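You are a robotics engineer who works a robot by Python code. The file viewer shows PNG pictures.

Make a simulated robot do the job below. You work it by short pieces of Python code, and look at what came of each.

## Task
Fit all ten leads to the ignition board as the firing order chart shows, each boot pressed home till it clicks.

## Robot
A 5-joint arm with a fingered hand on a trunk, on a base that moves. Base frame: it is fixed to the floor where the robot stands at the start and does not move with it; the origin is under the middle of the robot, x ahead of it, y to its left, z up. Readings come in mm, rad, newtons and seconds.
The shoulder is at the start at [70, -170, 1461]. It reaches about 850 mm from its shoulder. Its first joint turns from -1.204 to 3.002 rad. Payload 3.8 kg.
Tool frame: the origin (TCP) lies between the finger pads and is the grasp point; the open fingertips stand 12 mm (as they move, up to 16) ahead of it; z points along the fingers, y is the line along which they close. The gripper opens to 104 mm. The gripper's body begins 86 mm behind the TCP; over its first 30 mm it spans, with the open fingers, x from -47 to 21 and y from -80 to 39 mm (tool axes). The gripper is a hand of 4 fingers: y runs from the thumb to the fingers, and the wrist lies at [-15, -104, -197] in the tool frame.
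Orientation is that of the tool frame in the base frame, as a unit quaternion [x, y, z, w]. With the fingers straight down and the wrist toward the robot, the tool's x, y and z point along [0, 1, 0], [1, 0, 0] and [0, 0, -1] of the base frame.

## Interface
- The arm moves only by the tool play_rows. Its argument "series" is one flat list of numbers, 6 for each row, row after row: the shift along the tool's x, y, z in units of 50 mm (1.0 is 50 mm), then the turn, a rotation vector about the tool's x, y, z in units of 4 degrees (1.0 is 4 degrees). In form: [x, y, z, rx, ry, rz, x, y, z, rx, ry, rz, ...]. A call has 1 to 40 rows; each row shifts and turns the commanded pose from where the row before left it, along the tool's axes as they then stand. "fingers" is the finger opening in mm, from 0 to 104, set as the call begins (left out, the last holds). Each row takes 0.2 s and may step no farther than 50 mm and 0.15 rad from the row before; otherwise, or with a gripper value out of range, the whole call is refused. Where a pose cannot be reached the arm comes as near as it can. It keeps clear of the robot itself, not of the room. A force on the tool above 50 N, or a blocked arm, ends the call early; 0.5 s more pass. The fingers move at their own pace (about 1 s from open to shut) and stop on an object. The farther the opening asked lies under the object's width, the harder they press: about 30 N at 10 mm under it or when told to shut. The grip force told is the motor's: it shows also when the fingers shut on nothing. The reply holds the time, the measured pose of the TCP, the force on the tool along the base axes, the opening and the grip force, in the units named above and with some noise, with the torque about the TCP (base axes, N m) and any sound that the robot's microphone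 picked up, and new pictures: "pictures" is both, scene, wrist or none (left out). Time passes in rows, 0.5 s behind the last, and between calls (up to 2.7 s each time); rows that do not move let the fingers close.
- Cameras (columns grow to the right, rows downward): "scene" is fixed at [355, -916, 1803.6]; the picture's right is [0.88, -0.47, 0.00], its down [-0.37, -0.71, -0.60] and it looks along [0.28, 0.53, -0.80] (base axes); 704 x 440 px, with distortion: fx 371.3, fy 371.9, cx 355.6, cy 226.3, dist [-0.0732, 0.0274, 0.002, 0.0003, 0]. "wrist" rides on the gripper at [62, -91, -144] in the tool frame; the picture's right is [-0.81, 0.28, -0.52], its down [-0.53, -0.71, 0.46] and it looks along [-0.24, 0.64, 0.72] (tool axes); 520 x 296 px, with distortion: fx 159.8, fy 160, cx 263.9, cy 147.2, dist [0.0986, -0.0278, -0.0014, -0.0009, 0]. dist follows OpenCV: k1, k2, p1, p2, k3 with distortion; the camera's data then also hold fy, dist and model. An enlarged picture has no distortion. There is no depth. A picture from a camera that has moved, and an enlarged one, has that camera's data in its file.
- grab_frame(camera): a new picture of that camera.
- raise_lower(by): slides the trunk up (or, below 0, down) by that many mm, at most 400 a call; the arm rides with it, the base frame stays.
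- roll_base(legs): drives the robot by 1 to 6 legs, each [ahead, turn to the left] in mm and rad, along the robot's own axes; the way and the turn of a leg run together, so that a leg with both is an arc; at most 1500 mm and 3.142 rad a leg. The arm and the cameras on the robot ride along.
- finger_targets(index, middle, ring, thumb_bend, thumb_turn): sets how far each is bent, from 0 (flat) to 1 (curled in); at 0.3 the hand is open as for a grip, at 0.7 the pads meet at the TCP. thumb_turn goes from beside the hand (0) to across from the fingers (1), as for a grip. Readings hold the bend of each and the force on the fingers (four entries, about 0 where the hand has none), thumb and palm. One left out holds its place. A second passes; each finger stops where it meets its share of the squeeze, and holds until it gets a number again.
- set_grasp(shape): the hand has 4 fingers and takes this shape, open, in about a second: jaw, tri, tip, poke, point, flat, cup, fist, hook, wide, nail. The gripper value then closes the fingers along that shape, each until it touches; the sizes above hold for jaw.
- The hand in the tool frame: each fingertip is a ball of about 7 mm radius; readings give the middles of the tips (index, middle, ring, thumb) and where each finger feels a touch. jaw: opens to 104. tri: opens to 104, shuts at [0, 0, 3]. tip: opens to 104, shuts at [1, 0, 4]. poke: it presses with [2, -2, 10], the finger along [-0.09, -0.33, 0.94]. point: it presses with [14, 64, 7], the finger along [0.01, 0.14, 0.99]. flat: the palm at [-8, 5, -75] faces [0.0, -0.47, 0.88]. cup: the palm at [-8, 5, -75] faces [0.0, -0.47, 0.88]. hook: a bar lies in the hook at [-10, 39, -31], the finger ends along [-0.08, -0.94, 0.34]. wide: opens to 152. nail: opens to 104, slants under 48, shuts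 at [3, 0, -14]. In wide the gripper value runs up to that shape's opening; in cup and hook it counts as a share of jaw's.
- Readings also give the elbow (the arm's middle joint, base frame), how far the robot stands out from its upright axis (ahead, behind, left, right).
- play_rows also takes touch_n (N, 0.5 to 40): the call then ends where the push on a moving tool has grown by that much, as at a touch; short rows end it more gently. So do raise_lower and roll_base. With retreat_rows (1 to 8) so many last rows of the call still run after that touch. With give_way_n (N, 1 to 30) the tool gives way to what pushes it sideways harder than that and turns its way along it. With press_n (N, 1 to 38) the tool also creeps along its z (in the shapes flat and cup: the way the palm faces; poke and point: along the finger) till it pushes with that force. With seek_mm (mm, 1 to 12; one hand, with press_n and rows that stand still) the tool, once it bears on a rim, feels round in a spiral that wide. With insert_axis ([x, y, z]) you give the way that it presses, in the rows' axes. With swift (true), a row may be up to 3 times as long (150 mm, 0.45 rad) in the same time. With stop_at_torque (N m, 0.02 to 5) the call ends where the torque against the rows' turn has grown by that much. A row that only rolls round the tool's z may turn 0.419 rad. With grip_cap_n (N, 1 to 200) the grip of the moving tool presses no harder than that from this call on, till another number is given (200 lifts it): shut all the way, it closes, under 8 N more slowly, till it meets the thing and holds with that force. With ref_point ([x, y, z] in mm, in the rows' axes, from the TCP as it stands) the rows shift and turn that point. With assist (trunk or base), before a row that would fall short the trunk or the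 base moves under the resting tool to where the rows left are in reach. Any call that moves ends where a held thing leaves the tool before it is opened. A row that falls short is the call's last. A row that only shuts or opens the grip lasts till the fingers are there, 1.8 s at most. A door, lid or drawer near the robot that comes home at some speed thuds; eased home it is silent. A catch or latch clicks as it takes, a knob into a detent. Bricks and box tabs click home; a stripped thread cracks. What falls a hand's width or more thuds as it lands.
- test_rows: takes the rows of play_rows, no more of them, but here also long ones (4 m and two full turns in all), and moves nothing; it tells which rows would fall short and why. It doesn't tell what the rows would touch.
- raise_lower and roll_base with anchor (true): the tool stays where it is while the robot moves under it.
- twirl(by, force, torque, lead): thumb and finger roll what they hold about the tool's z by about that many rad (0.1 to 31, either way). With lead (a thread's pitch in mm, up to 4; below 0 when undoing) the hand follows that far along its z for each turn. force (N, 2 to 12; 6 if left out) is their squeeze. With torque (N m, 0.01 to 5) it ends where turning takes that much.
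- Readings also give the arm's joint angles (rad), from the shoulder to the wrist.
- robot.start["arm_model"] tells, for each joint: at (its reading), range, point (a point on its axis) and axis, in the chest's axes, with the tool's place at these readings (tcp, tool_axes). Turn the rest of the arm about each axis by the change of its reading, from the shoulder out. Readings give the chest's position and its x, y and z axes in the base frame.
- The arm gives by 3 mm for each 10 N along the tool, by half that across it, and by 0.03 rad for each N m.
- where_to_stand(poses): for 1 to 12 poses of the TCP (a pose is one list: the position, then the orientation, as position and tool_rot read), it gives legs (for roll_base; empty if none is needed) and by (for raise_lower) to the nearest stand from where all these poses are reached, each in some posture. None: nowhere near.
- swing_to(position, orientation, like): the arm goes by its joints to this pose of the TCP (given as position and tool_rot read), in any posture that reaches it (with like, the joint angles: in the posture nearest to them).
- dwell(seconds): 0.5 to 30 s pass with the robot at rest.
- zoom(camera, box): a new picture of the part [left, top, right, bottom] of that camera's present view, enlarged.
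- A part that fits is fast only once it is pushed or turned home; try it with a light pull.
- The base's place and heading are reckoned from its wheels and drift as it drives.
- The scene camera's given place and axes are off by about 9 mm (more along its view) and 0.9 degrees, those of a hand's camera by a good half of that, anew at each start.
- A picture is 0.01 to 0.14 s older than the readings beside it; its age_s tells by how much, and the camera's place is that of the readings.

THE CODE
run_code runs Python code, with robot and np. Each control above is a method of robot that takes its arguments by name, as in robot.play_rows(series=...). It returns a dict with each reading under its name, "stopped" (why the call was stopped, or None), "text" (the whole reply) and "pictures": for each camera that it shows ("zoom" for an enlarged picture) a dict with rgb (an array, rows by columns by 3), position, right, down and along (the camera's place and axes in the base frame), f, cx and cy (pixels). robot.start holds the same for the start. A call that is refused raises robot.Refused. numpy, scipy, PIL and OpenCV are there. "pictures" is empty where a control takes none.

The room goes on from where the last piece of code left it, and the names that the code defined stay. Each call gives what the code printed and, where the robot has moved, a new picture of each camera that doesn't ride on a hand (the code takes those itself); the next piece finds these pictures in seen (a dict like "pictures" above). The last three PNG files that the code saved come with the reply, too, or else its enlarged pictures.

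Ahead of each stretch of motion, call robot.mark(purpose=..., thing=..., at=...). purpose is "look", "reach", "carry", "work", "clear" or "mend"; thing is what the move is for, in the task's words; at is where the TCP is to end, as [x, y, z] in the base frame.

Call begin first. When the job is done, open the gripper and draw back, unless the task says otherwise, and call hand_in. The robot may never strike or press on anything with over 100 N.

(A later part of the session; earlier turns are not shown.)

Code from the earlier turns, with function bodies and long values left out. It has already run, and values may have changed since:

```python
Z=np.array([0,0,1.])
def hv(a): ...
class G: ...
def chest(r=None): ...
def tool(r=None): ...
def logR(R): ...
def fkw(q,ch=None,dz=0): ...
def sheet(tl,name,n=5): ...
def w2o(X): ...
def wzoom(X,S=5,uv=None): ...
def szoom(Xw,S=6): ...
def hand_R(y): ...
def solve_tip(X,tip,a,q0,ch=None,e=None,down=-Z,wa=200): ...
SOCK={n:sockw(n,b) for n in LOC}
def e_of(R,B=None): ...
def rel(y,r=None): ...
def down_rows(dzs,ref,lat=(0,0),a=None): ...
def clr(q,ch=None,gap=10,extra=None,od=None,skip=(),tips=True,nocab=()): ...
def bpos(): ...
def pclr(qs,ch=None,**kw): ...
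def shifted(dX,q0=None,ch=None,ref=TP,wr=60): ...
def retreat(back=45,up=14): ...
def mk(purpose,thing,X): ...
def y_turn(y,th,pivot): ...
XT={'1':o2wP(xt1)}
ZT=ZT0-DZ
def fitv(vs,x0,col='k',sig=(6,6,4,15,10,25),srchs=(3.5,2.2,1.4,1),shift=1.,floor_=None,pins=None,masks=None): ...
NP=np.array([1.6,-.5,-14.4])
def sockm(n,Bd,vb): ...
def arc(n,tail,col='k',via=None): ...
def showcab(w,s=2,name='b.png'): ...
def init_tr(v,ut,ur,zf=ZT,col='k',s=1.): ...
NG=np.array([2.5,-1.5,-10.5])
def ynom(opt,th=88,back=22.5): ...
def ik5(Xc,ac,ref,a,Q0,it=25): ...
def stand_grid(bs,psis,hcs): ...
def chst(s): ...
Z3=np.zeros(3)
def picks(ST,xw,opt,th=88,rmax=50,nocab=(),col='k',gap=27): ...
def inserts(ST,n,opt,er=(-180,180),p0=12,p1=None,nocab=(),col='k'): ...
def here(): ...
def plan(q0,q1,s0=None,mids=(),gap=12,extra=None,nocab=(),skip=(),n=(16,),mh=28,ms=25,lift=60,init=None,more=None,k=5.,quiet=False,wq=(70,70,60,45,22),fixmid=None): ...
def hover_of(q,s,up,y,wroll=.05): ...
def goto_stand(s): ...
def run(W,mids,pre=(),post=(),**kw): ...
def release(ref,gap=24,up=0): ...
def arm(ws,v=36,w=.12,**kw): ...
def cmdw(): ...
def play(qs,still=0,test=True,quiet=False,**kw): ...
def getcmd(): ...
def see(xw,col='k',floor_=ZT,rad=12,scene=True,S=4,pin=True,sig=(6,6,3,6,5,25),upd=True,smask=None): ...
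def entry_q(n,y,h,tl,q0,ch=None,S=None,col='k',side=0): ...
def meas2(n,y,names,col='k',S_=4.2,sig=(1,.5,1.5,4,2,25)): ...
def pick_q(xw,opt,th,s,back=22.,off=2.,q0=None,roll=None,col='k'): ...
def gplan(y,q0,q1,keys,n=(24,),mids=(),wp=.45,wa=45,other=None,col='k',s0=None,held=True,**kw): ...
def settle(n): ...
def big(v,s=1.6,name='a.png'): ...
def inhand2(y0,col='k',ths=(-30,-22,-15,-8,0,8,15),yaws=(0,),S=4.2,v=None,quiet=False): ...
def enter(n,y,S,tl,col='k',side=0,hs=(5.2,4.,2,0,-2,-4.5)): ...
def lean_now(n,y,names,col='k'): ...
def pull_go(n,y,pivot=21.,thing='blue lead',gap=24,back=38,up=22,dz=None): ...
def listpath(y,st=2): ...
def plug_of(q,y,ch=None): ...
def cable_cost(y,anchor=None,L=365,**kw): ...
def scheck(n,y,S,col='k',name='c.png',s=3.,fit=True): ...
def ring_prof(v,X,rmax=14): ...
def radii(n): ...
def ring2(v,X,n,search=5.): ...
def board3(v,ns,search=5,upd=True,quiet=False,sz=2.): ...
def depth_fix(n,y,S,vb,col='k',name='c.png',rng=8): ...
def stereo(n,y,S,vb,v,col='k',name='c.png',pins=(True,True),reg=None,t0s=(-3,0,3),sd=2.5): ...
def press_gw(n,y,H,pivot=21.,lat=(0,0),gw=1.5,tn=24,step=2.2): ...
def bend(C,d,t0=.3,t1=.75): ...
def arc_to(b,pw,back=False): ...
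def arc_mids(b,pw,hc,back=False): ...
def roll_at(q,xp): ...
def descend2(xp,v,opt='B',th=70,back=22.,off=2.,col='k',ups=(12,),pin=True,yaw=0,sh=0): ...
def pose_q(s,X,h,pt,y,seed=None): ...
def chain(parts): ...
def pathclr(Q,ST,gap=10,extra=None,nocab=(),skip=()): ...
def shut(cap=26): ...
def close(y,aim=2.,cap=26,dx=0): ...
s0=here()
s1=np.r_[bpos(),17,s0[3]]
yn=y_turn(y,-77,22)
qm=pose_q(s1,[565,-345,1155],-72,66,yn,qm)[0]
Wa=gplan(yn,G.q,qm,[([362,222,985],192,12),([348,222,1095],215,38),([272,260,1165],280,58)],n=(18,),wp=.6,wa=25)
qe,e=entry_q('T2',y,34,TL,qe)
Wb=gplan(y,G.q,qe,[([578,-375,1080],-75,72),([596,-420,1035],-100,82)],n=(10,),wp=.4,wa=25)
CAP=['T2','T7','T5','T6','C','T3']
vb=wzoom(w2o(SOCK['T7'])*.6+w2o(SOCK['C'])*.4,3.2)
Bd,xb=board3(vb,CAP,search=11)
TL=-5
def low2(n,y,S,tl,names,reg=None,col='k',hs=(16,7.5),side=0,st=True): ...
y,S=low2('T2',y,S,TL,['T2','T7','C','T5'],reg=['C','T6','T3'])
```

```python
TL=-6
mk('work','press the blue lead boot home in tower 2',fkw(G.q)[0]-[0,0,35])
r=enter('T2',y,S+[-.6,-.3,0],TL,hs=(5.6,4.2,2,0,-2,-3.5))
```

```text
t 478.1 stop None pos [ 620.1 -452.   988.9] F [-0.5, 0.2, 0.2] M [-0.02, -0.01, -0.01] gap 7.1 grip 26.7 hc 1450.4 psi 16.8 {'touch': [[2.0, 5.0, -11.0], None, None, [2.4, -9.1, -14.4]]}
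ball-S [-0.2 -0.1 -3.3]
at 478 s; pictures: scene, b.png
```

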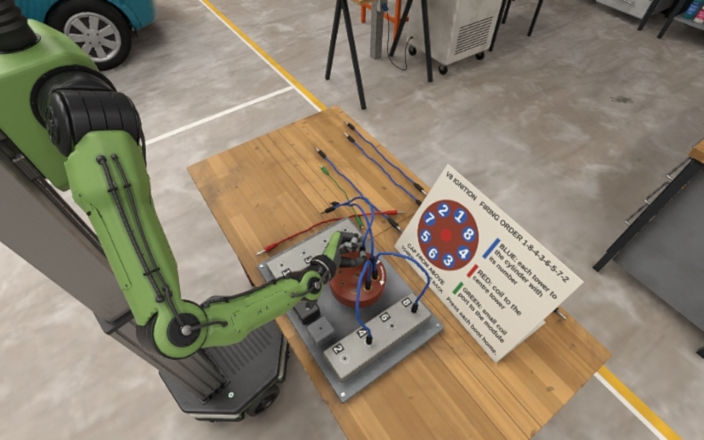

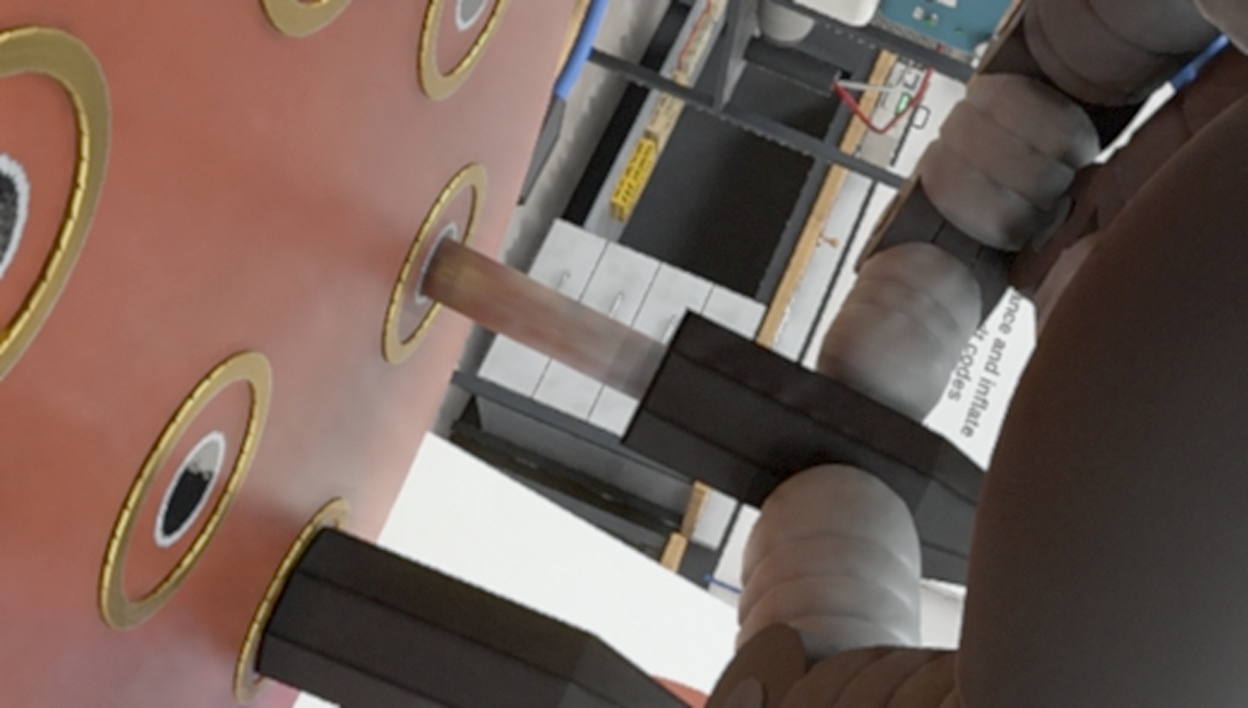

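```python
def seat(n,y,S,th1=-69,pivot=21.5,col='k',over=4.6,bias=1.,d1=3.5,gw=1.5,tn=24):
    pm,Rm=cmdw(); a=hand_R(y)[:,0]; ref=y[:3]-pivot*a; X0=pm+Rm@ref; T=S[:2]-bias*hv(e_of(Rm))[:2]; y2=y_turn(y,th1,pivot); a2=hand_R(y2)[:,0]; q=G.q; qs=[]
    m=max(2,int(np.ceil(np.linalg.norm(T-X0[:2])/3)))
    for t in np.arange(1,m+1)/m:
        at=Rm.T@(-Z)*(1-t)+a2*t; q,_,e,er=solve_tip(np.r_[X0[:2]+(T-X0[:2])*t,X0[2]-d1*t*t],ref,at/np.linalg.norm(at),q); assert er<.05; qs.append(q)
    r=play(qs,touch_n=12,test=False)
    if r['stopped']: return y2,r
    H=(cmdw()[0]+cmdw()[1]@ref)[2]-S[2]-pivot+over; k_=int(np.ceil(H/2.4)); qs=down_rows(list(np.linspace(0,H,k_+1)[1:]),ref); print('clear',pclr(qs[:-2],gap=10,skip=('boot '+n,)))
    r=play(qs,touch_n=tn,give_way_n=gw,test=False); p,R=tool(); G.v=wzoom(p+R@(y2[:3]-a2*2),4.2); big(G.v,1.8,'b.png'); pm,Rm=cmdw(); print('front-S',(pm+Rm@y2[:3]-S).round(1)); return y2,r
y,r=seat('T2',y,S+[-.6,-.3,0])
```

```text
t 479.1 stop None pos [ 614.6 -451.5  985.9] F [2.8, 0.9, 1.1] M [0.06, -0.09, 0.01] gap 7.0 grip 25.6 hc 1450.4 psi 16.8 {'touch': [[4.5, 6.4, -9.2], None, None, [3.3, -8.6, -13.6]]}
clear ((9.4, 'idx1', 'cap', 8), (14.5, 'th0', '1', 0))
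t 481.8 stop None pos [ 612.6 -453.5  965.3] F [2.3, 4.9, 7.9] M [0.09, 0.04, -0.02] gap 7.0 grip 26.1 hc 1450.6 psi 16.8 {'touch': [[4.5, 8.0, -11.0], None, None, [1.7, -9.3, -13.1]]}
front-S [-4.8 -5.2 -3.8]
at 482 s; pictures: scene, b.png
```

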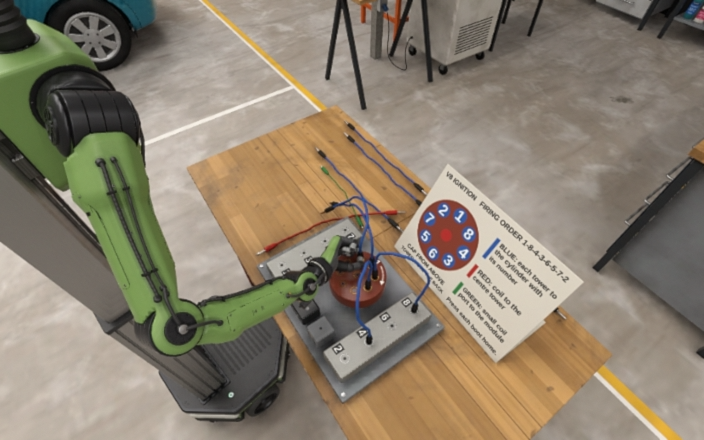

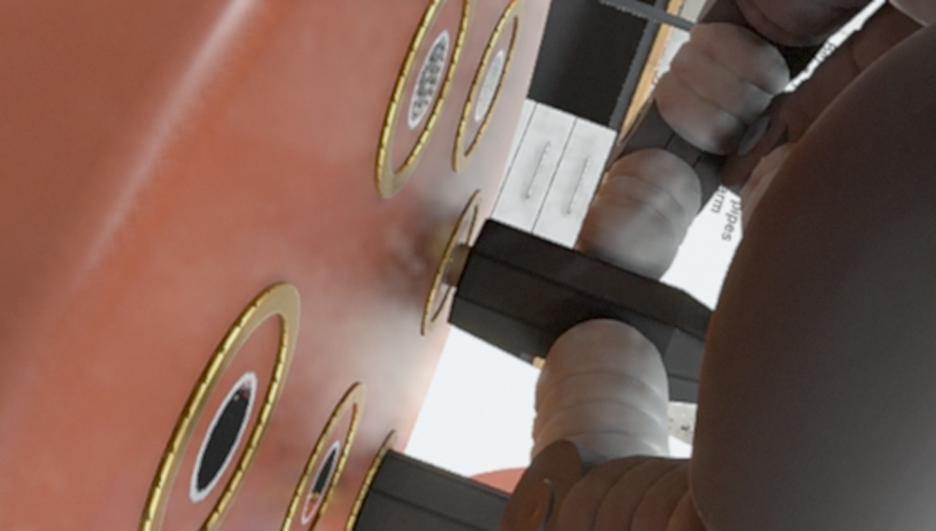

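```python
pm,Rm=cmdw(); p,R=tool(); print(pm,p,logR(Rm.T@R),getcmd()[0])
ref=y[:3]-21.5*hand_R(y)[:,0]; X0=pm+Rm@ref; print('grip-S cmd',(X0-S).round(1),'meas',(p+R@ref-S).round(1))
q=G.q; qs=[]; a=hand_R(y)[:,0]
for t,dz in ((.6,-.5),(1,0),(1,1.5),(1,3)):
    q,_,e,er=solve_tip(np.r_[X0[:2]+(S[:2]+[-1,-.3]-X0[:2])*t,X0[2]-dz],ref,a,q); qs.append(q)
r=play(qs,touch_n=18,test=False); p,R=tool(); G.v=wzoom(p+R@(y[:3]-a*2),4.2); big(G.v,1.8,'b.png')
```

```text
[ 609.08 -458.37  960.98] [ 612.6 -453.5  965.3] [-0.01 -0.    0.01] [ 608.83 -458.46  961.19]
grip-S cmd [-5.1 -5.6 17.7] meas [-1.6 -0.8 21.9]
t 483.0 stop None pos [ 612.6 -452.3  962.4] F [-3.6, -6.2, 17.7] M [0.12, 0.14, 0.07] gap 7.1 grip 25.5 hc 1451.2 psi 16.7 {'touch': [[2.7, 5.9, -11.0], None, None, [1.5, -8.7, -11.0]]}
at 483 s; pictures: scene, b.png
```

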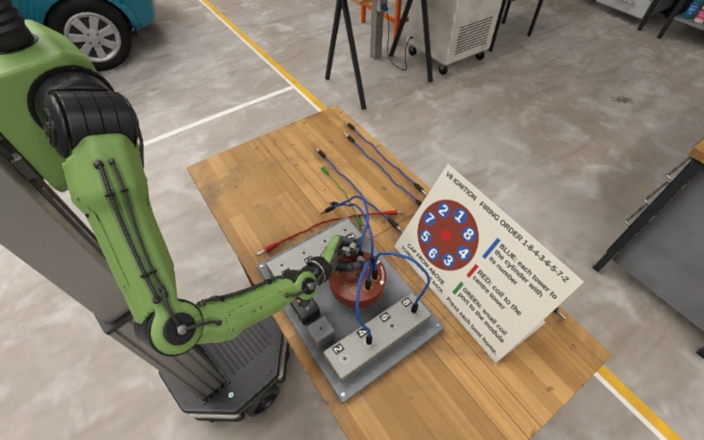

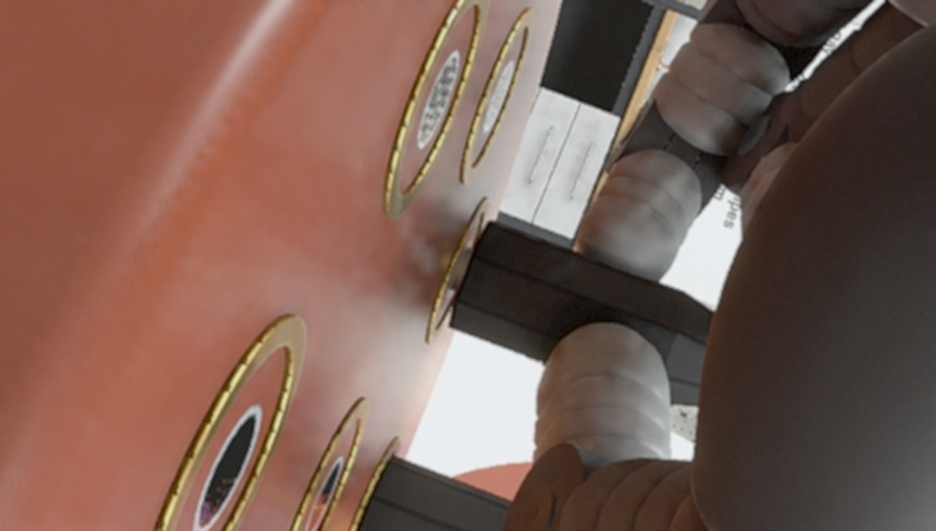

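```python
qs=down_rows([-.5,.5,1.6],ref,lat=(-2.4,-2.9))
r=play(qs,touch_n=14,still=2,test=False); p,R=tool(); G.v=wzoom(p+R@(y[:3]-a*2),4.2); big(G.v,1.8,'b.png')
```

```text
t 484.2 stop None pos [ 612.8 -452.9  961.7] F [-1.0, -1.6, 17.4] M [0.09, 0.16, 0.06] gap 7.4 grip 25.7 hc 1450.4 psi 16.8 {'mean force': [-0.02, -2.29, 17.72], 'touch': [[3.1, 5.5, -11.1], None, None, [2.4, -9.4, -13.4]], 'heard': 'snap'}
at 484 s; pictures: scene, b.png
```

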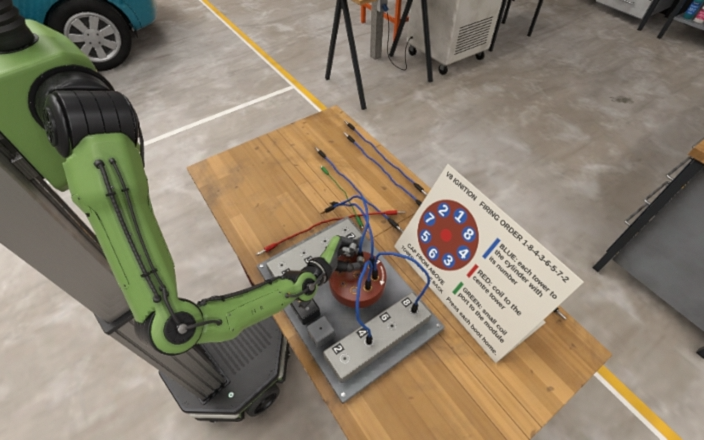

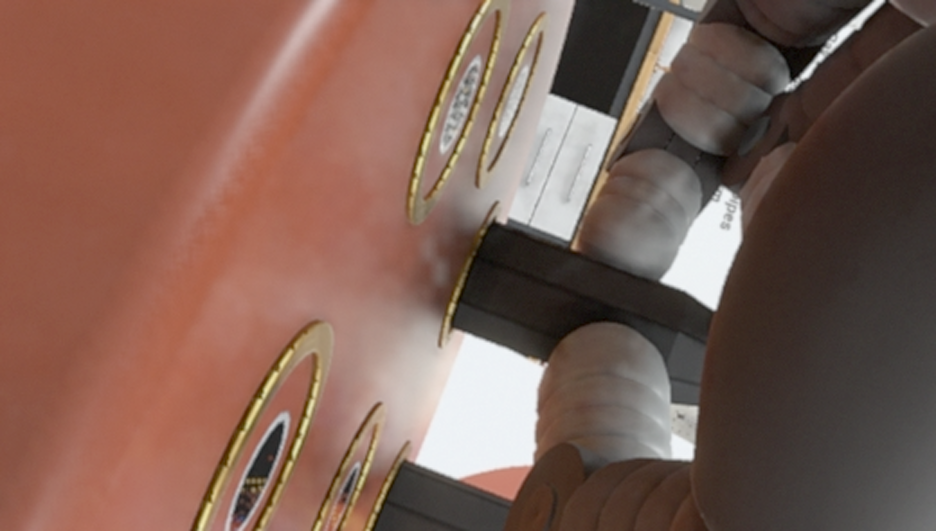

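```python
def seat(n,y,S,th1=-69,pivot=21.5,col='k',over=4.4,bias=.5,d1=3.5,tn=23):
    pm,Rm=cmdw(); a=hand_R(y)[:,0]; ref=y[:3]-pivot*a; X0=pm+Rm@ref; T=S[:2]-bias*hv(e_of(Rm))[:2]; y2=y_turn(y,th1,pivot); a2=hand_R(y2)[:,0]; q=G.q; qs=[]; G.lat=np.zeros(2)
    m=max(2,int(np.ceil(np.linalg.norm(T-X0[:2])/3)))
    for t in np.arange(1,m+1)/m:
        at=Rm.T@(-Z)*(1-t)+a2*t; q,_,e,er=solve_tip(np.r_[X0[:2]+(T-X0[:2])*t,X0[2]-d1*t*t],ref,at/np.linalg.norm(at),q); assert er<.05; qs.append(q)
    z=X0[2]-d1; zh=S[2]+pivot
    for i,z1 in enumerate((max(z-4,zh+3),zh+5,zh-over)):
        if z1>z-.5: continue
        for zz in np.linspace(z,z1,int(np.ceil((z-z1)/2.6))+1)[1:]: q,_,e,er=solve_tip(np.r_[T,zz],ref,a2,q); qs.append(q)
        r=play(qs,touch_n=tn if i==2 else 14,still=2,test=False); qs=[]; z=z1; q=G.q
        if r['stopped'] or r.get('heard'): break
        F=np.array(r['mean force']); d=np.clip(np.sign(F[:2])*np.maximum(np.abs(F[:2])-.3,0)*.5,-2.5,2.5); T=T+d; G.lat+=d
    p,R=tool(); G.v=wzoom(p+R@(y2[:3]-a2*2),4.2); big(G.v,1.8,'b.png'); pm,Rm=cmdw(); print('front-S',(pm+Rm@y2[:3]-S).round(1),'lat',G.lat.round(1)); return y2,r
def pull_go(n,y,pivot=21.,thing='blue lead',gap=24,back=38,up=22,dz=None,lat=(0,0)):
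    ref=y[:3]-pivot*hand_R(y)[:,0]; F=G.last.get('mean force',G.last['wrist_force'])[2]
    if dz is None: D=max(F,0)/3.3+2.1; dz=(-D*.42,-D*.78,-D)
    qs=[down_rows([d],ref,lat=np.array(lat)*d/dz[-1])[0] for d in dz]; r=play(qs,still=2,test=False); f=r['mean force'][2]
    if f>-2.5: print('NOT HOLDING?',f); return False
    mk('clear',thing+' in '+n,fkw(retreat(back,up)[-1])[0]); release(ref,gap); G.done.append(n); ws=retreat(back,up); print(pclr(ws,gap=gap)); arm(ws,v=22); return True
pull_go('T2',y,21.,lat=(2.5,2.5))
sv=szoom(np.array([600,-210,920]),6); big(sv,1.8,'a.png'); big(szoom(np.array([600,-330,980]),4),1.6,'b.png')
```

```text
t 485.3 stop None pos [ 613.3 -453.3  963. ] F [-2.7, 1.9, 1.5] M [0.04, -0.01, 0.03] gap 7.4 grip 26.5 hc 1450.7 psi 16.8 {'mean force': [-3.39, 0.47, 1.98], 'touch': [[4.7, 5.8, -10.9], None, None, [2.2, -8.9, -12.5]]}
NOT HOLDING? 1.98
at 485 s; pictures: scene, a.png, b.png
```

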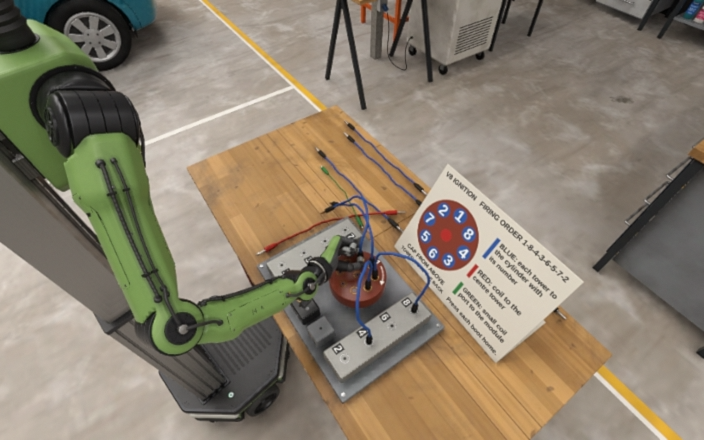

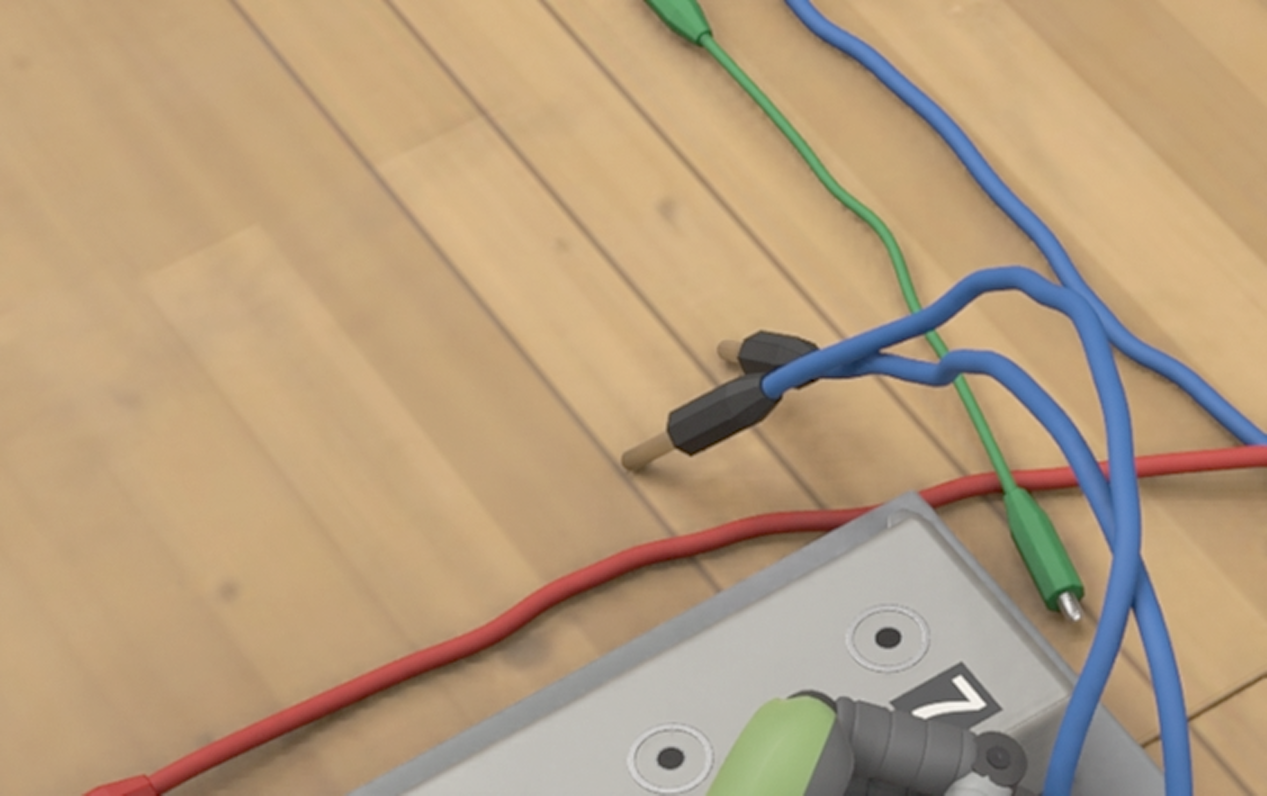

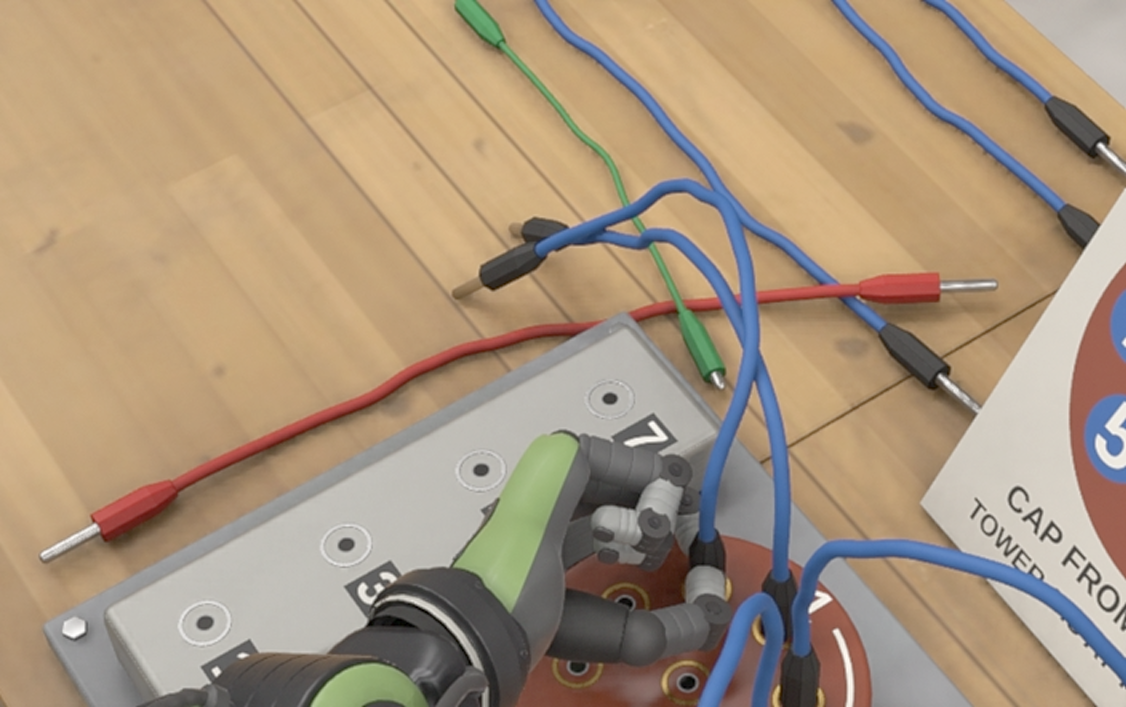

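```python
def pull_go(n,y,pivot=21.,thing='blue lead',gap=24,back=38,up=22,dz=None,lat=(0,0)):
    ref=y[:3]-pivot*hand_R(y)[:,0]; F=G.last.get('mean force',G.last['wrist_force'])[2]
    if dz is None: D=np.clip(tool()[0][2]-cmdw()[0][2]+F/12+2.2,4,12); dz=(-D*.42,-D*.78,-D)
    qs=[down_rows([d],ref,lat=np.array(lat)*d/dz[-1])[0] for d in dz]; r=play(qs,still=2,test=False); f=r['mean force'][2]
    if f>-2.5: r=play(down_rows([-(f+6)/2.6],ref),still=2,test=False); f=r['mean force'][2]
    if f>-2.5: print('NOT HOLDING?',f); return False
    mk('clear',thing+' in '+n,fkw(retreat(back,up)[-1])[0]); release(ref,gap); G.done.append(n); ws=retreat(back,up); print(pclr(ws,gap=gap)); arm(ws,v=22); return True
pull_go('T2',y,21.,dz=(-3.4,),lat=(-1.2,0))
sv=szoom(np.array([600,-210,920]),6); big(sv,1.8,'b.png')
x0=init_tr(sv,(631,461),(770,387),s=1.8); print(x0); XT['2']=fitv([sv],x0[0],floor_=ZT,sig=(3,3,3,8,8,25)); t1=G.tl
x0=init_tr(sv,(727,350),(818,364),s=1.8); print(x0); x1=fitv([sv],x0[0],floor_=ZT,sig=(3,3,3,8,8,25)); sheet(t1+G.tl,'a.png')
```

```text
t 486.0 stop None pos [ 612.9 -453.2  963.7] F [-1.1, 1.7, -7.2] M [0.01, -0.09, -0.02] gap 7.1 grip 26.0 hc 1451.2 psi 16.8 {'mean force': [-0.53, 2.54, -6.07], 'touch': [[4.7, 5.6, -10.5], None, None, [3.0, -9.2, -13.4]]}
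((10.3, 'idx0', 'boot T2', 0), (29.5, 'th0', '1', 0))
t 488.7 stop None pos [ 576.7 -446.1  996.8] F [-0.5, 0.7, 0.0] M [-0.04, 0.01, 0.0] gap 23.9 grip 0.1 hc 1450.3 psi 16.8 
[array([ 617.94, -198.51,  882.66,  137.13,   46.37,    0.  ]), array([ 627.31, -175.68,  853.77, -155.98,  -20.62,    0.  ])]
fit [ 617.96 -196.97  881.16  146.53   40.6    -9.73] sd [0.2 0.2 0.2 0.7 0.4 1.1] shift [] [130] 0.21
[array([ 651.89, -180.04,  880.12,   98.65,   38.98,    0.  ]), array([ 664.53, -150.85,  843.26, -151.53,  -48.06,    0.  ])]
fit [ 651.54 -180.1   880.28   96.46   38.28   -0.18] sd [0.2 0.3 0.2 0.6 0.4 2.1] shift [] [61] 0.11
at 489 s; pictures: scene, b.png, a.png
```

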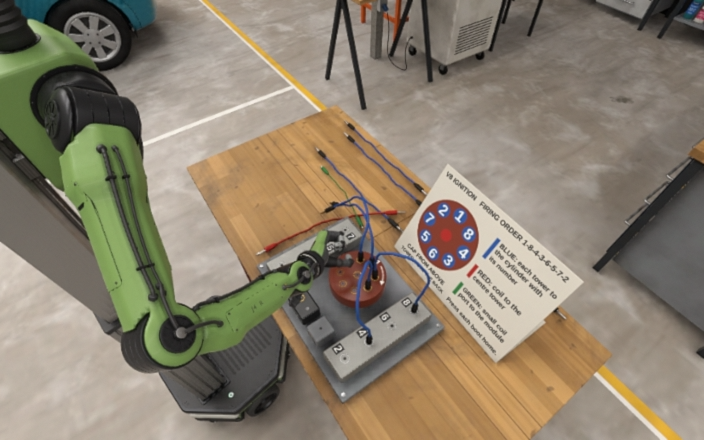

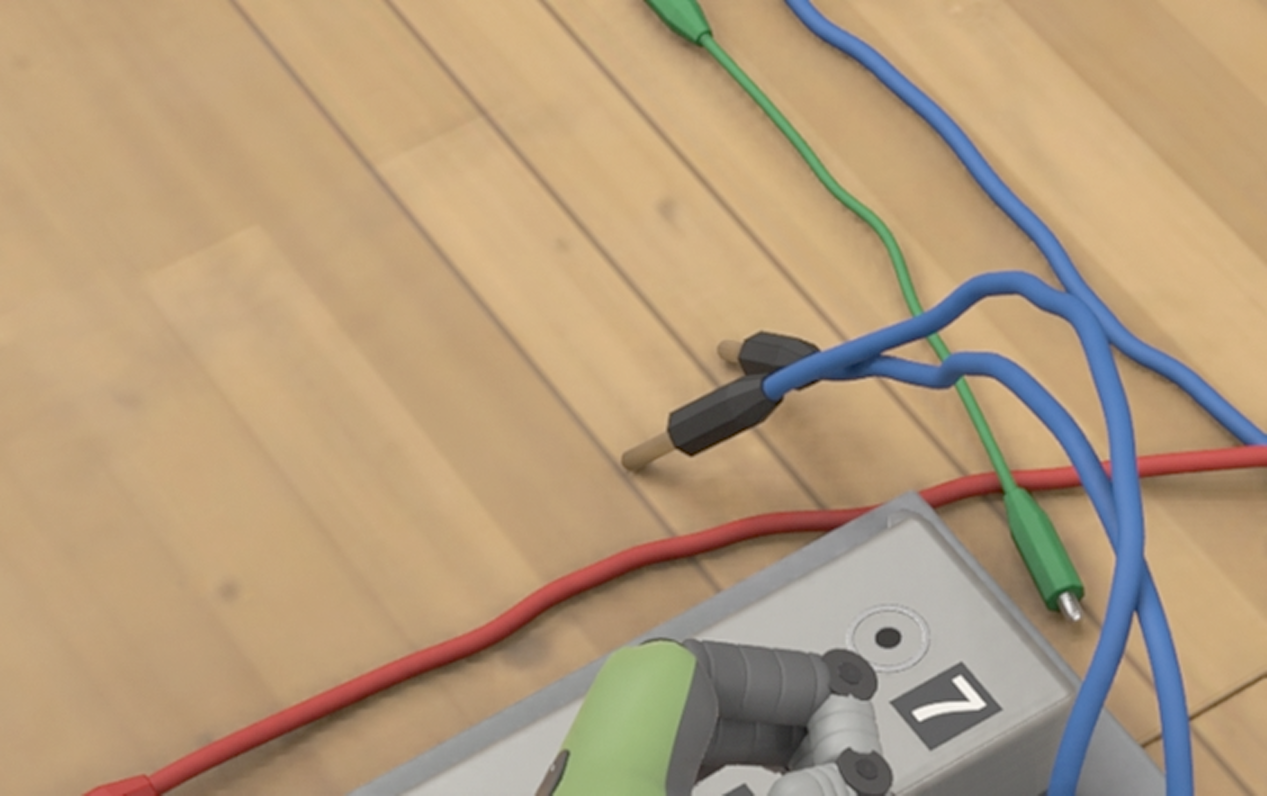

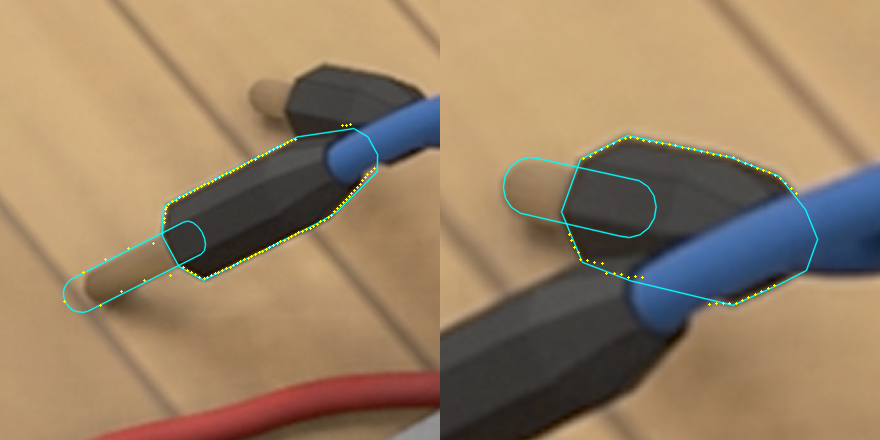

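```python
XT['2']=np.array([618,-198.3,882.5,138,45.5,0.]); XT['1']=x1.copy(); G.cab['1']=arc('T1',XT['1']); G.cab['2']=arc('T2',XT['2']); showcab(szoom(np.array([600,-330,980]),4),1.6,'b.png')
ST=stand_grid([bpos()],np.arange(-5,106,10.),[1450,1380])
for opt in 'BA':
    PK=picks(ST,XT['2'],opt,72,70,nocab=('2',),gap=24)
    for s,P_ in zip(ST,PK):
        for a in P_: print(opt,s[2:].round(),a['q'].round(2),a['roll'],a['hard'],a['soft'])
```

```text
B [   5. 1450.] [ 0.08 -0.19  1.43 -0.74 -0.97] 0 (21.6, 'th1', 'plate') (2.4, 'idx0', '1')
B [   5. 1380.] [ 0.06 -0.21  1.68 -0.97 -1.  ] 1 (20.9, 'th1', 'plate') (3.0, 'idx0', '1')
B [  15. 1450.] [ 0.01 -0.02  1.53 -0.76 -0.74] 0 (21.9, 'th1', 'plate') (2.2, 'idx0', '1')
B [  15. 1380.] [ 0.   -0.02  1.78 -1.   -0.75] 0 (21.8, 'th1', 'plate') (2.3, 'idx0', '1')
B [  25. 1450.] [-0.09  0.16  1.62 -0.76 -0.48] 0 (21.7, 'th1', 'plate') (2.4, 'idx0', '1')
B [  25. 1380.] [-0.09  0.19  1.87 -1.03 -0.46] -2 (22.7, 'th1', 'plate') (1.5, 'idx0', '1')
B [  35. 1450.] [-0.25  0.37  1.69 -0.66 -0.18] 3 (19.8, 'th1', 'plate') (4.0, 'idx0', '1')
B [  35. 1380.] [-0.22  0.42  1.94 -1.05 -0.12] -3 (23.6, 'th1', 'plate') (0.8, 'idx0', '1')
B [  45. 1450.] [-0.47  0.6   1.28  0.52 -0.02] 44 (-22.5, 'cam', 'bankL') (17.4, 'ring1', '1')
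B [  45. 1380.] [-0.5   0.72  1.25  0.9   0.  ] 63 (-52.9, 'cam', 'bankL') (16.0, 'ring1', '1')
B [  45. 1380.] [-0.36  0.64  1.98 -1.16  0.25] -10 (27.2, 'th1', 'plate') (-2.2, 'idx0', '1')
B [  45. 1380.] [-0.29  0.6   1.96 -1.29  0.22] -15 (26.2, 'idx1', 'table') (-4.7, 'idx0', '1')
B [  55. 1450.] [-0.35  0.6   0.67  1.29 -0.07] 65 (-50.4, 'cam', 'bankL') (15.9, 'ring1', '1')
B [  55. 1450.] [-0.36  0.63  1.72 -1.24  0.45] -24 (22.3, 'idx1', 'table') (-8.9, 'idx0', '1')
B [  55. 1380.] [-0.64  0.92  2.01 -1.1   0.73] -9 (27.0, 'th1', 'plate') (-2.0, 'idx0', '1')
B [  65. 1450.] [-0.68  0.83  1.77 -1.05  0.85] -17 (25.1, 'idx1', 'table') (-5.8, 'idx0', '1')
B [  65. 1380.] [-0.99  1.22  2.02 -1.08  1.29] -12 (27.3, 'idx1', 'table') (-3.5, 'idx0', '1')
B [  75. 1450.] [-0.93  0.95  1.76 -0.98  1.22] -18 (25.0, 'idx1', 'table') (-6.0, 'idx0', '1')
A [  55. 1380.] [-0.62  0.76  2.01 -1.31 -2.88] 54 (-4.1, 'idx2', 'plate') (20.8, 'th0', '1')
A [  65. 1450.] [-0.67  0.69  1.77 -1.2  -2.72] 49 (-1.5, 'idx2', 'plate') (19.5, 'th0', '1')
A [  65. 1380.] [-0.92  0.96  2.02 -1.19 -2.44] 56 (-5.0, 'idx2', 'plate') (21.3, 'th0', '1')
A [  75. 1450.] [-0.89  0.77  1.76 -1.08 -2.41] 51 (-2.6, 'idx2', 'plate') (20.0, 'th0', '1')
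at 489 s; pictures: b.png
```

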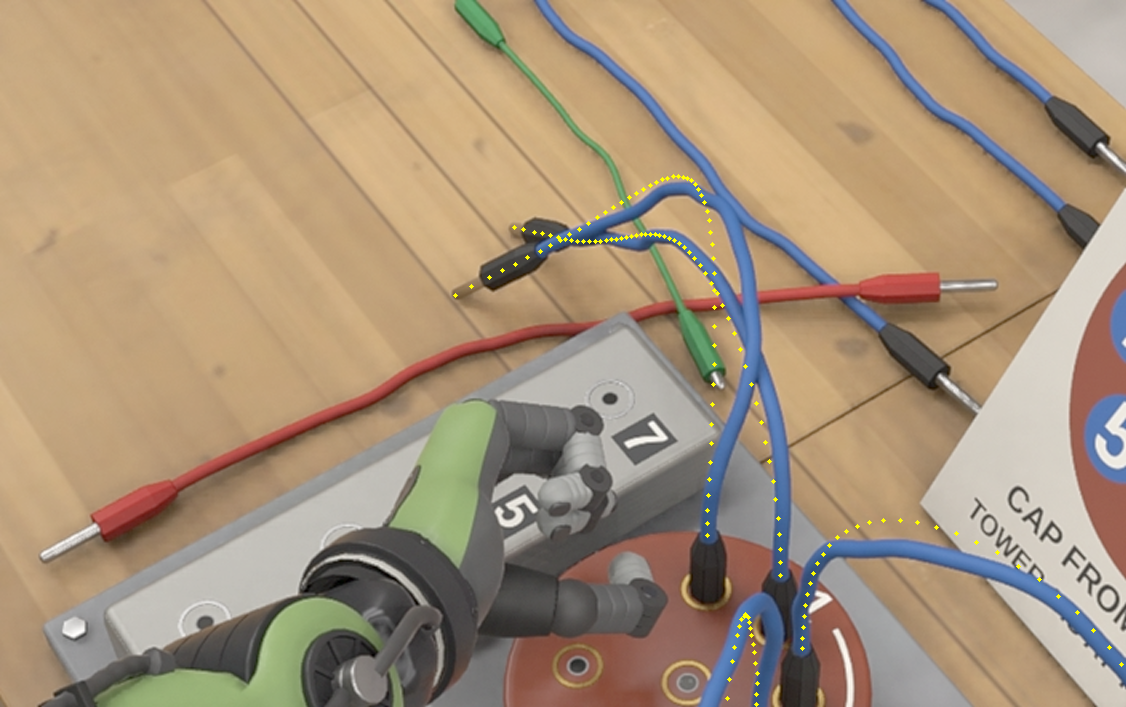

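```python
s0=here(); qg,yg,ro=pick_q(XT['2'],'B',70,s0); qh=hover_of(qg,s0,32,yg); print(qg,ro,clr(qh,chst(s0),24,od=Z3))
W=plan(G.q,qh,n=(14,),gap=24,lift=30,ms=22); listpath(yg,3)
assert G.pl['hard']>15 and G.pl['soft']>10
mk('reach','free end of the blue lead from tower 2',fkw(qg)[0]); run(W,(),fingers=24)
xp,v=see(XT['2']); big(v,2.4,'b.png')
```

```text
[ 0.01  0.01  1.54 -0.8  -0.67] -2.1292530818371795 ((50.6, 'th1', 'plate'), (26.4, 'th0', '2'))
cost 1674 hard 27 th1 @11 soft 22 idx0 @12 top 996 len 256
[  17. 1450.] [ 569. -441.  979. -154.   80.] [-0.66  0.92  1.8   0.09 -0.56] e -4
[  17. 1450.] [ 578. -391.  971.  159.   81.] [-0.54  0.66  1.86 -0.09 -0.65] e -17
[  17. 1450.] [ 589. -337.  962.  133.   75.] [-0.42  0.41  1.89 -0.3  -0.7 ] e -28
[  17. 1450.] [ 598. -281.  949.  131.   65.] [-0.29  0.21  1.87 -0.52 -0.73] e -35
[  17. 1450.] [ 605. -225.  929.  134.   54.] [-0.14  0.06  1.79 -0.75 -0.72] e -40
t 492.0 stop None pos [ 617.5 -206.6  916.6] F [0.6, -0.3, 0.6] M [0.02, 0.03, -0.02] gap 23.9 grip 0.2 hc 1450.3 psi 16.8 
fit [ 610.79 -204.3   884.29  135.05   47.33    3.75] sd [0.3 0.  0.3 0.5 0.6 1.1] shift [] [118] 0.15
fit [ 611.1  -204.3   883.83  135.55   46.11  -14.67] sd [0.2 0.  0.2 0.3 0.3 1.1] shift [ 0.23 -0.06 -0.03] [112, 86] 0.15
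moved [  0.8  -1.    1.3  -2.4   0.6 -14.7]
at 492 s; pictures: scene, a.png, b.png
```

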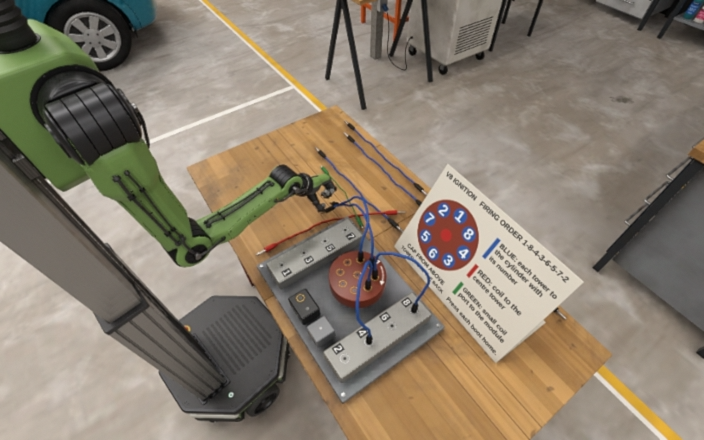

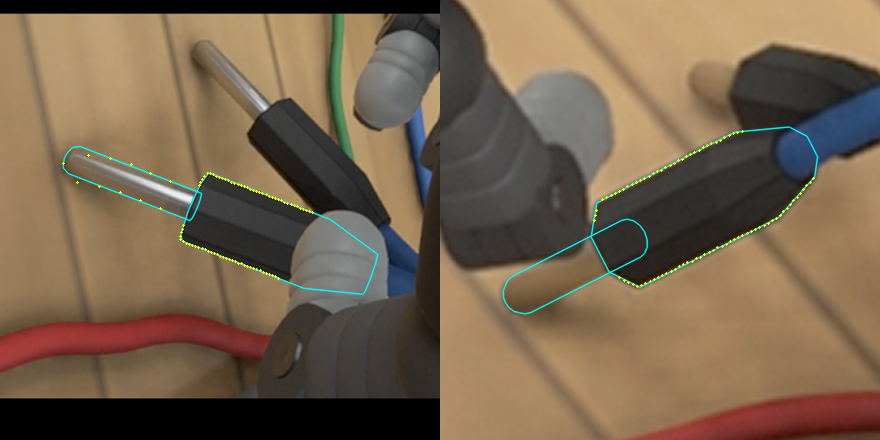

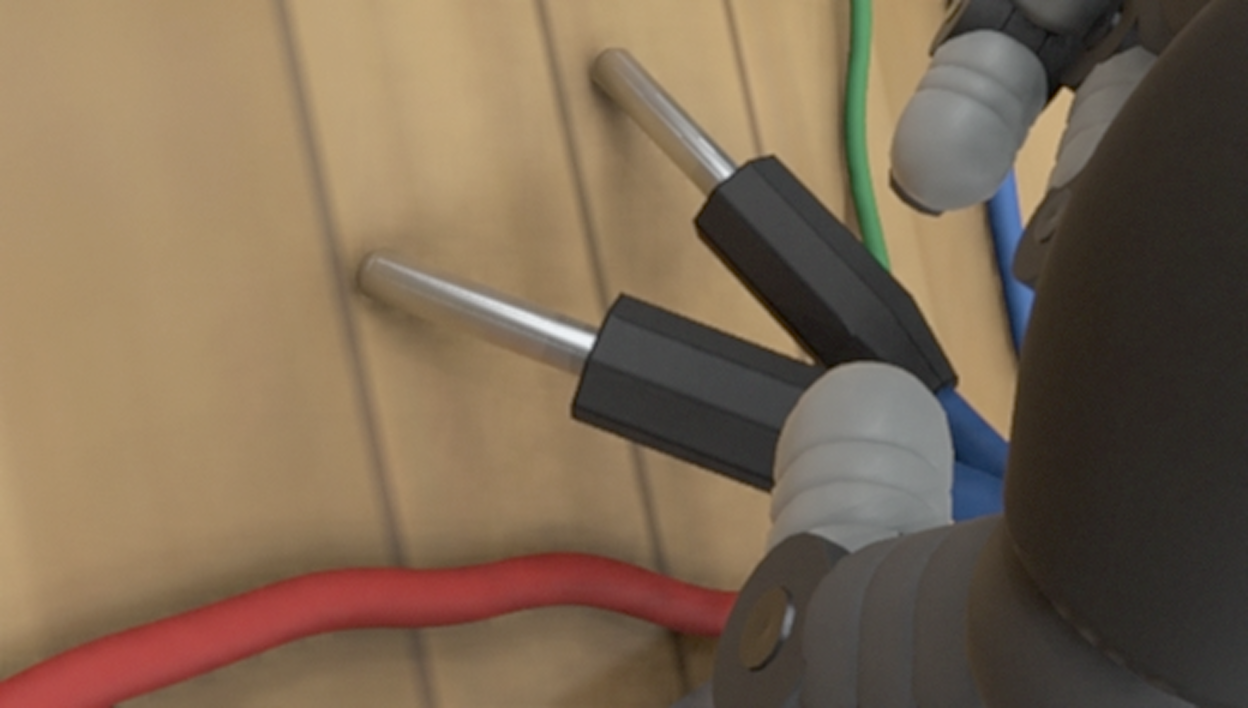

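```python
x,y=descend2(xp,v,th=70,back=21.,off=2.2,sh=-2.)
```

```text
[-0.02  0.02  1.57 -0.77 -0.65] ((20.8, 'th1', 'plate'), (2.6, 'idx0', '1'))
t 493.1 stop None pos [ 623.6 -221.7  890.5] F [-0.8, -0.6, 0.6] M [0.01, 0.01, 0.0] gap 23.9 grip 0.0 hc 1450.3 psi 16.8 
fit [ 609.91 -205.75  884.5   137.12   44.89   -7.09] sd [0.3 0.  0.3 0.4 0.4 2.8] shift [] [130] 0.17
[ 22.53   2.31  -4.51 -71.13  -1.13   0.  ]
   index back 22.0 boot outward by 3.4 side 16.3
   middle back 43.8 boot outward by 31.3 side -7.1
   thumb back 22.2 boot outward by 3.4 side -22.5
at 493 s; pictures: scene, c.png
```

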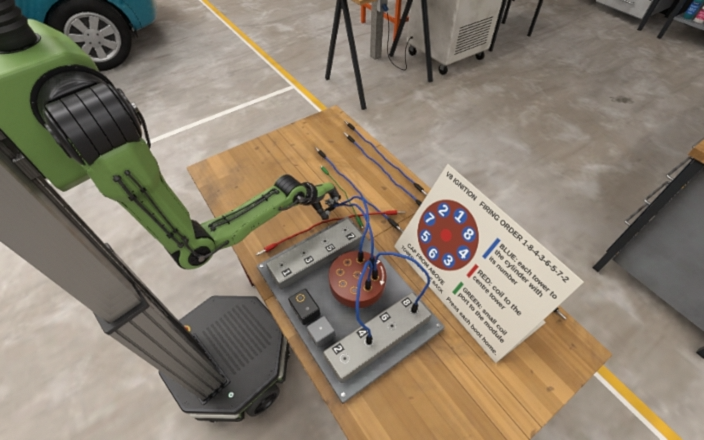

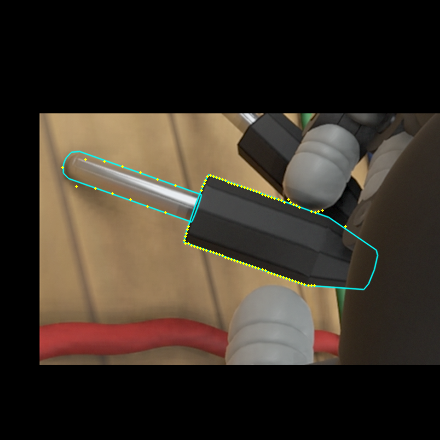

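```python
def close(y,aim=2.,cap=26,dx=0,side=.6):
    ft=np.array(G.last['fingertips']); a=hand_R(y)[:,0]; c=(ft[0]+ft[3])/2; w=y[:3]+a*((c-y[:3])@a); off=w[2]-c[2]; pm,Rm=cmdw(); d=np.array([dx,side*(w[1]-c[1]),off-aim])
    if np.abs(d).max()<1.: d[1]=np.copysign(1.,w[1]-c[1])
    ch=chest(); Q,err,_,_=ik5((ch[1].T@(pm+Rm@(NP+d)-ch[0]))[None],(ch[1].T@Rm@a)[None],NP,a,G.q[None])
    r=play([Q[0]],still=4,fingers=0,grip_cap_n=cap,test=False); print('  ',r['finger forces'],r['fingertips'],r['bend']); assert r['finger_gap']>3.5 and r['finger forces'][4]>8,'no grip'; return r
close(y,aim=1.8)
y=inhand2(ynom('B',70),ths=(-6,0,6)); rel(y)
s0=here(); I=inserts(np.array([s0]),'c2','B',p0=20,p1=22,nocab=('2',))[0]; print(I); qe,e=entry_q('c2',y,26,-2,I[0]['q']); qu=shifted(np.array([-8,2,24.]),ref=NG)
keys=[([570,-215,975],135,50),([500,-300,1020],145,62),([445,-440,1025],175,75),([435,-580,1000],215,84)]
W=gplan(y,qu,qe,keys,n=(22,),wp=.35,wa=25,nocab=('2',),other=cable_cost(y,SOCK['T2'],own='2')); listpath(y,3); print(e,{k_:v_.round().min() for k_,v_ in G.cinfo.items()})
```

```text
t 494.6 stop None pos [ 626.1 -220.7  889.2] F [1.4, 0.1, -0.3] M [0.01, 0.01, 0.0] gap 9.3 grip 25.9 hc 1450.3 psi 16.8 {'mean force': [0.1, 0.37, 0.12], 'touch': [[4.4, 6.3, -11.1], None, None, [2.3, -7.6, -13.3]]}
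   [20.9, 0.0, 0.0, 0.1, 20.2, 0.0] [[3.4, 11.6, -13.9], [-9.3, -4.2, -52.6], [-25.4, -7.3, -59.9], [2.7, -12.9, -16.4]] [0.74, 0.97, 0.98, 0.5, 1.0]
in hand [ 23.8  -0.6  -5.6 -74.1  -0.7 -10.7] ([83], 0.24)
   index back 22.0 boot outward by 2.4 side 11.9
   middle back 44.6 boot outward by 36.1 side -4.1
   thumb back 23.1 boot outward by 4.6 side -12.6
[{'q': array([-0.6 ,  0.84,  0.73,  1.25, -0.63]), 'q0': array([-0.67,  0.93,  0.76,  1.37, -0.64]), 'e': -4, 'hard': (12.0, 'idx1', 'bankR'), 'soft': (52.9, 'idx0', '4')}]
cost 12176 hard 30 plug @21 soft 42 th1 @20 top 1035 len 564
[  17. 1450.] [ 607. -196.  908.  137.   42.] [-0.04  0.01  1.67 -0.85 -0.66] e -44
[  17. 1450.] [ 569. -222.  965.  124.   57.] [-0.34  0.04  1.95 -0.48 -0.8 ] e -36
[  17. 1450.] [ 523. -266. 1003.  105.   64.] [-0.6   0.23  2.04 -0.03 -0.75] e -29
[  17. 1450.] [ 479. -323. 1014.  102.   73.] [-0.79  0.62  1.92  0.46 -0.71] e -7
[  17. 1450.] [ 449. -395. 1015.  116.   78.] [-0.9   0.95  1.69  0.9  -0.69] e 15
[  17. 1450.] [ 435. -477. 1012.  140.   80.] [-0.94  1.1   1.43  1.2  -0.67] e 24
[  17. 1450.] [ 437. -557. 1000.  155.   83.] [-0.89  1.08  1.15  1.36 -0.66] e 21
[  17. 1450.] [ 451. -630.  980.  168.   87.] [-0.73  0.98  0.85  1.43 -0.65] e 11
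6.584285649286452 {'E': np.float64(0.0), 'hand': np.float64(26.0), 'obst': np.float64(59.0)}
at 495 s; pictures: scene, a.png
```

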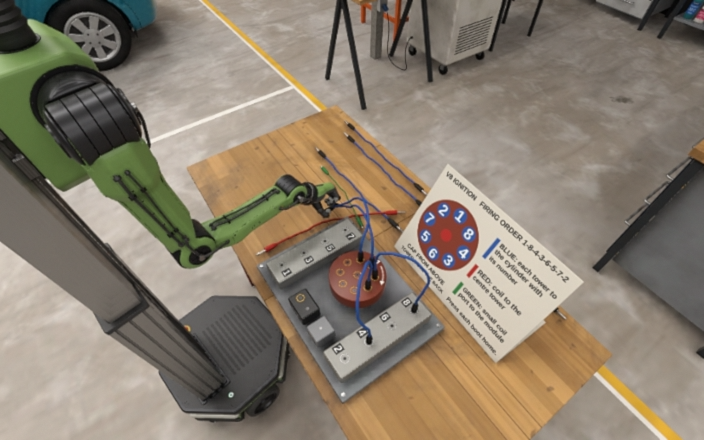

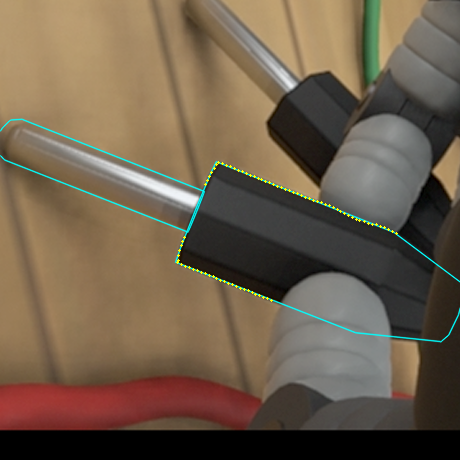

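```python
mk('carry','free end of the blue lead from tower 2 to cylinder 2',fkw(qe)[0])
arm([qu]+list(W[0]),v=30,w=.12,still=1); print(G.last['finger forces'])
y=inhand2(y,ths=(-14,-7,0,7,14)); y,S=meas2('c2',y,['c2','c4']); big(G.vb,2.4,'b.png'); big(szoom(np.array([540,-530,1020]),3),1.6,'c.png')
```

```text
t 497.7 stop None pos [ 472.7 -355.5 1033.8] F [0.5, 0.6, -0.7] M [0.01, 0.0, 0.01] gap 8.8 grip 25.6 hc 1450.3 psi 16.8 {'touch': [[2.6, 6.4, -10.7], None, None, [3.4, -8.0, -13.1]], 'out of reach, approached as far as the arm can': "row 13 (row 13: the arm can't take that pose from this posture; short by 9.0 mm and 0.07 rad)"}
t 498.9 stop None pos [ 456.8 -389.8 1034.4] F [-0.7, 0.1, 0.8] M [-0.02, 0.0, 0.0] gap 8.7 grip 26.4 hc 1450.3 psi 16.8 {'touch': [[3.1, 7.1, -11.0], None, None, [2.6, -7.7, -12.0]], 'out of reach, approached as far as the arm can': "row 4 (row 4: the arm can't take that pose from this posture; short by 22.0 mm and 0.07 rad)"}
t 503.4 stop None pos [ 460.4 -656.9  992.6] F [0.1, 0.1, 0.1] M [-0.01, 0.01, 0.01] gap 8.7 grip 25.6 hc 1450.3 psi 16.8 {'touch': [[1.9, 7.1, -11.2], None, None, [2.6, -7.8, -13.2]]}
[21.8, 0.1, 0.2, 0.0, 21.5, 0.0]
in hand [ 23.9  -0.4  -6.2 -74.6   0.5 -12.8] ([79], 0.09)
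board [-2.6 -1.8  1.9  0.4 -3.7  0.6] [('c2', np.float64(0.36), np.float64(-0.2), 0.0), ('c4', np.float64(0.29), np.float64(-0.4), 0.1)]
y [ 23.8  -0.4  -6.2 -74.5   0.7 -12.6] [77] 0.05 ball-S [ 0.9  4.4 23.2] dir [-0.04  0.02 -1.  ]
at 503 s; pictures: scene, a.png, b.png, c.png
```

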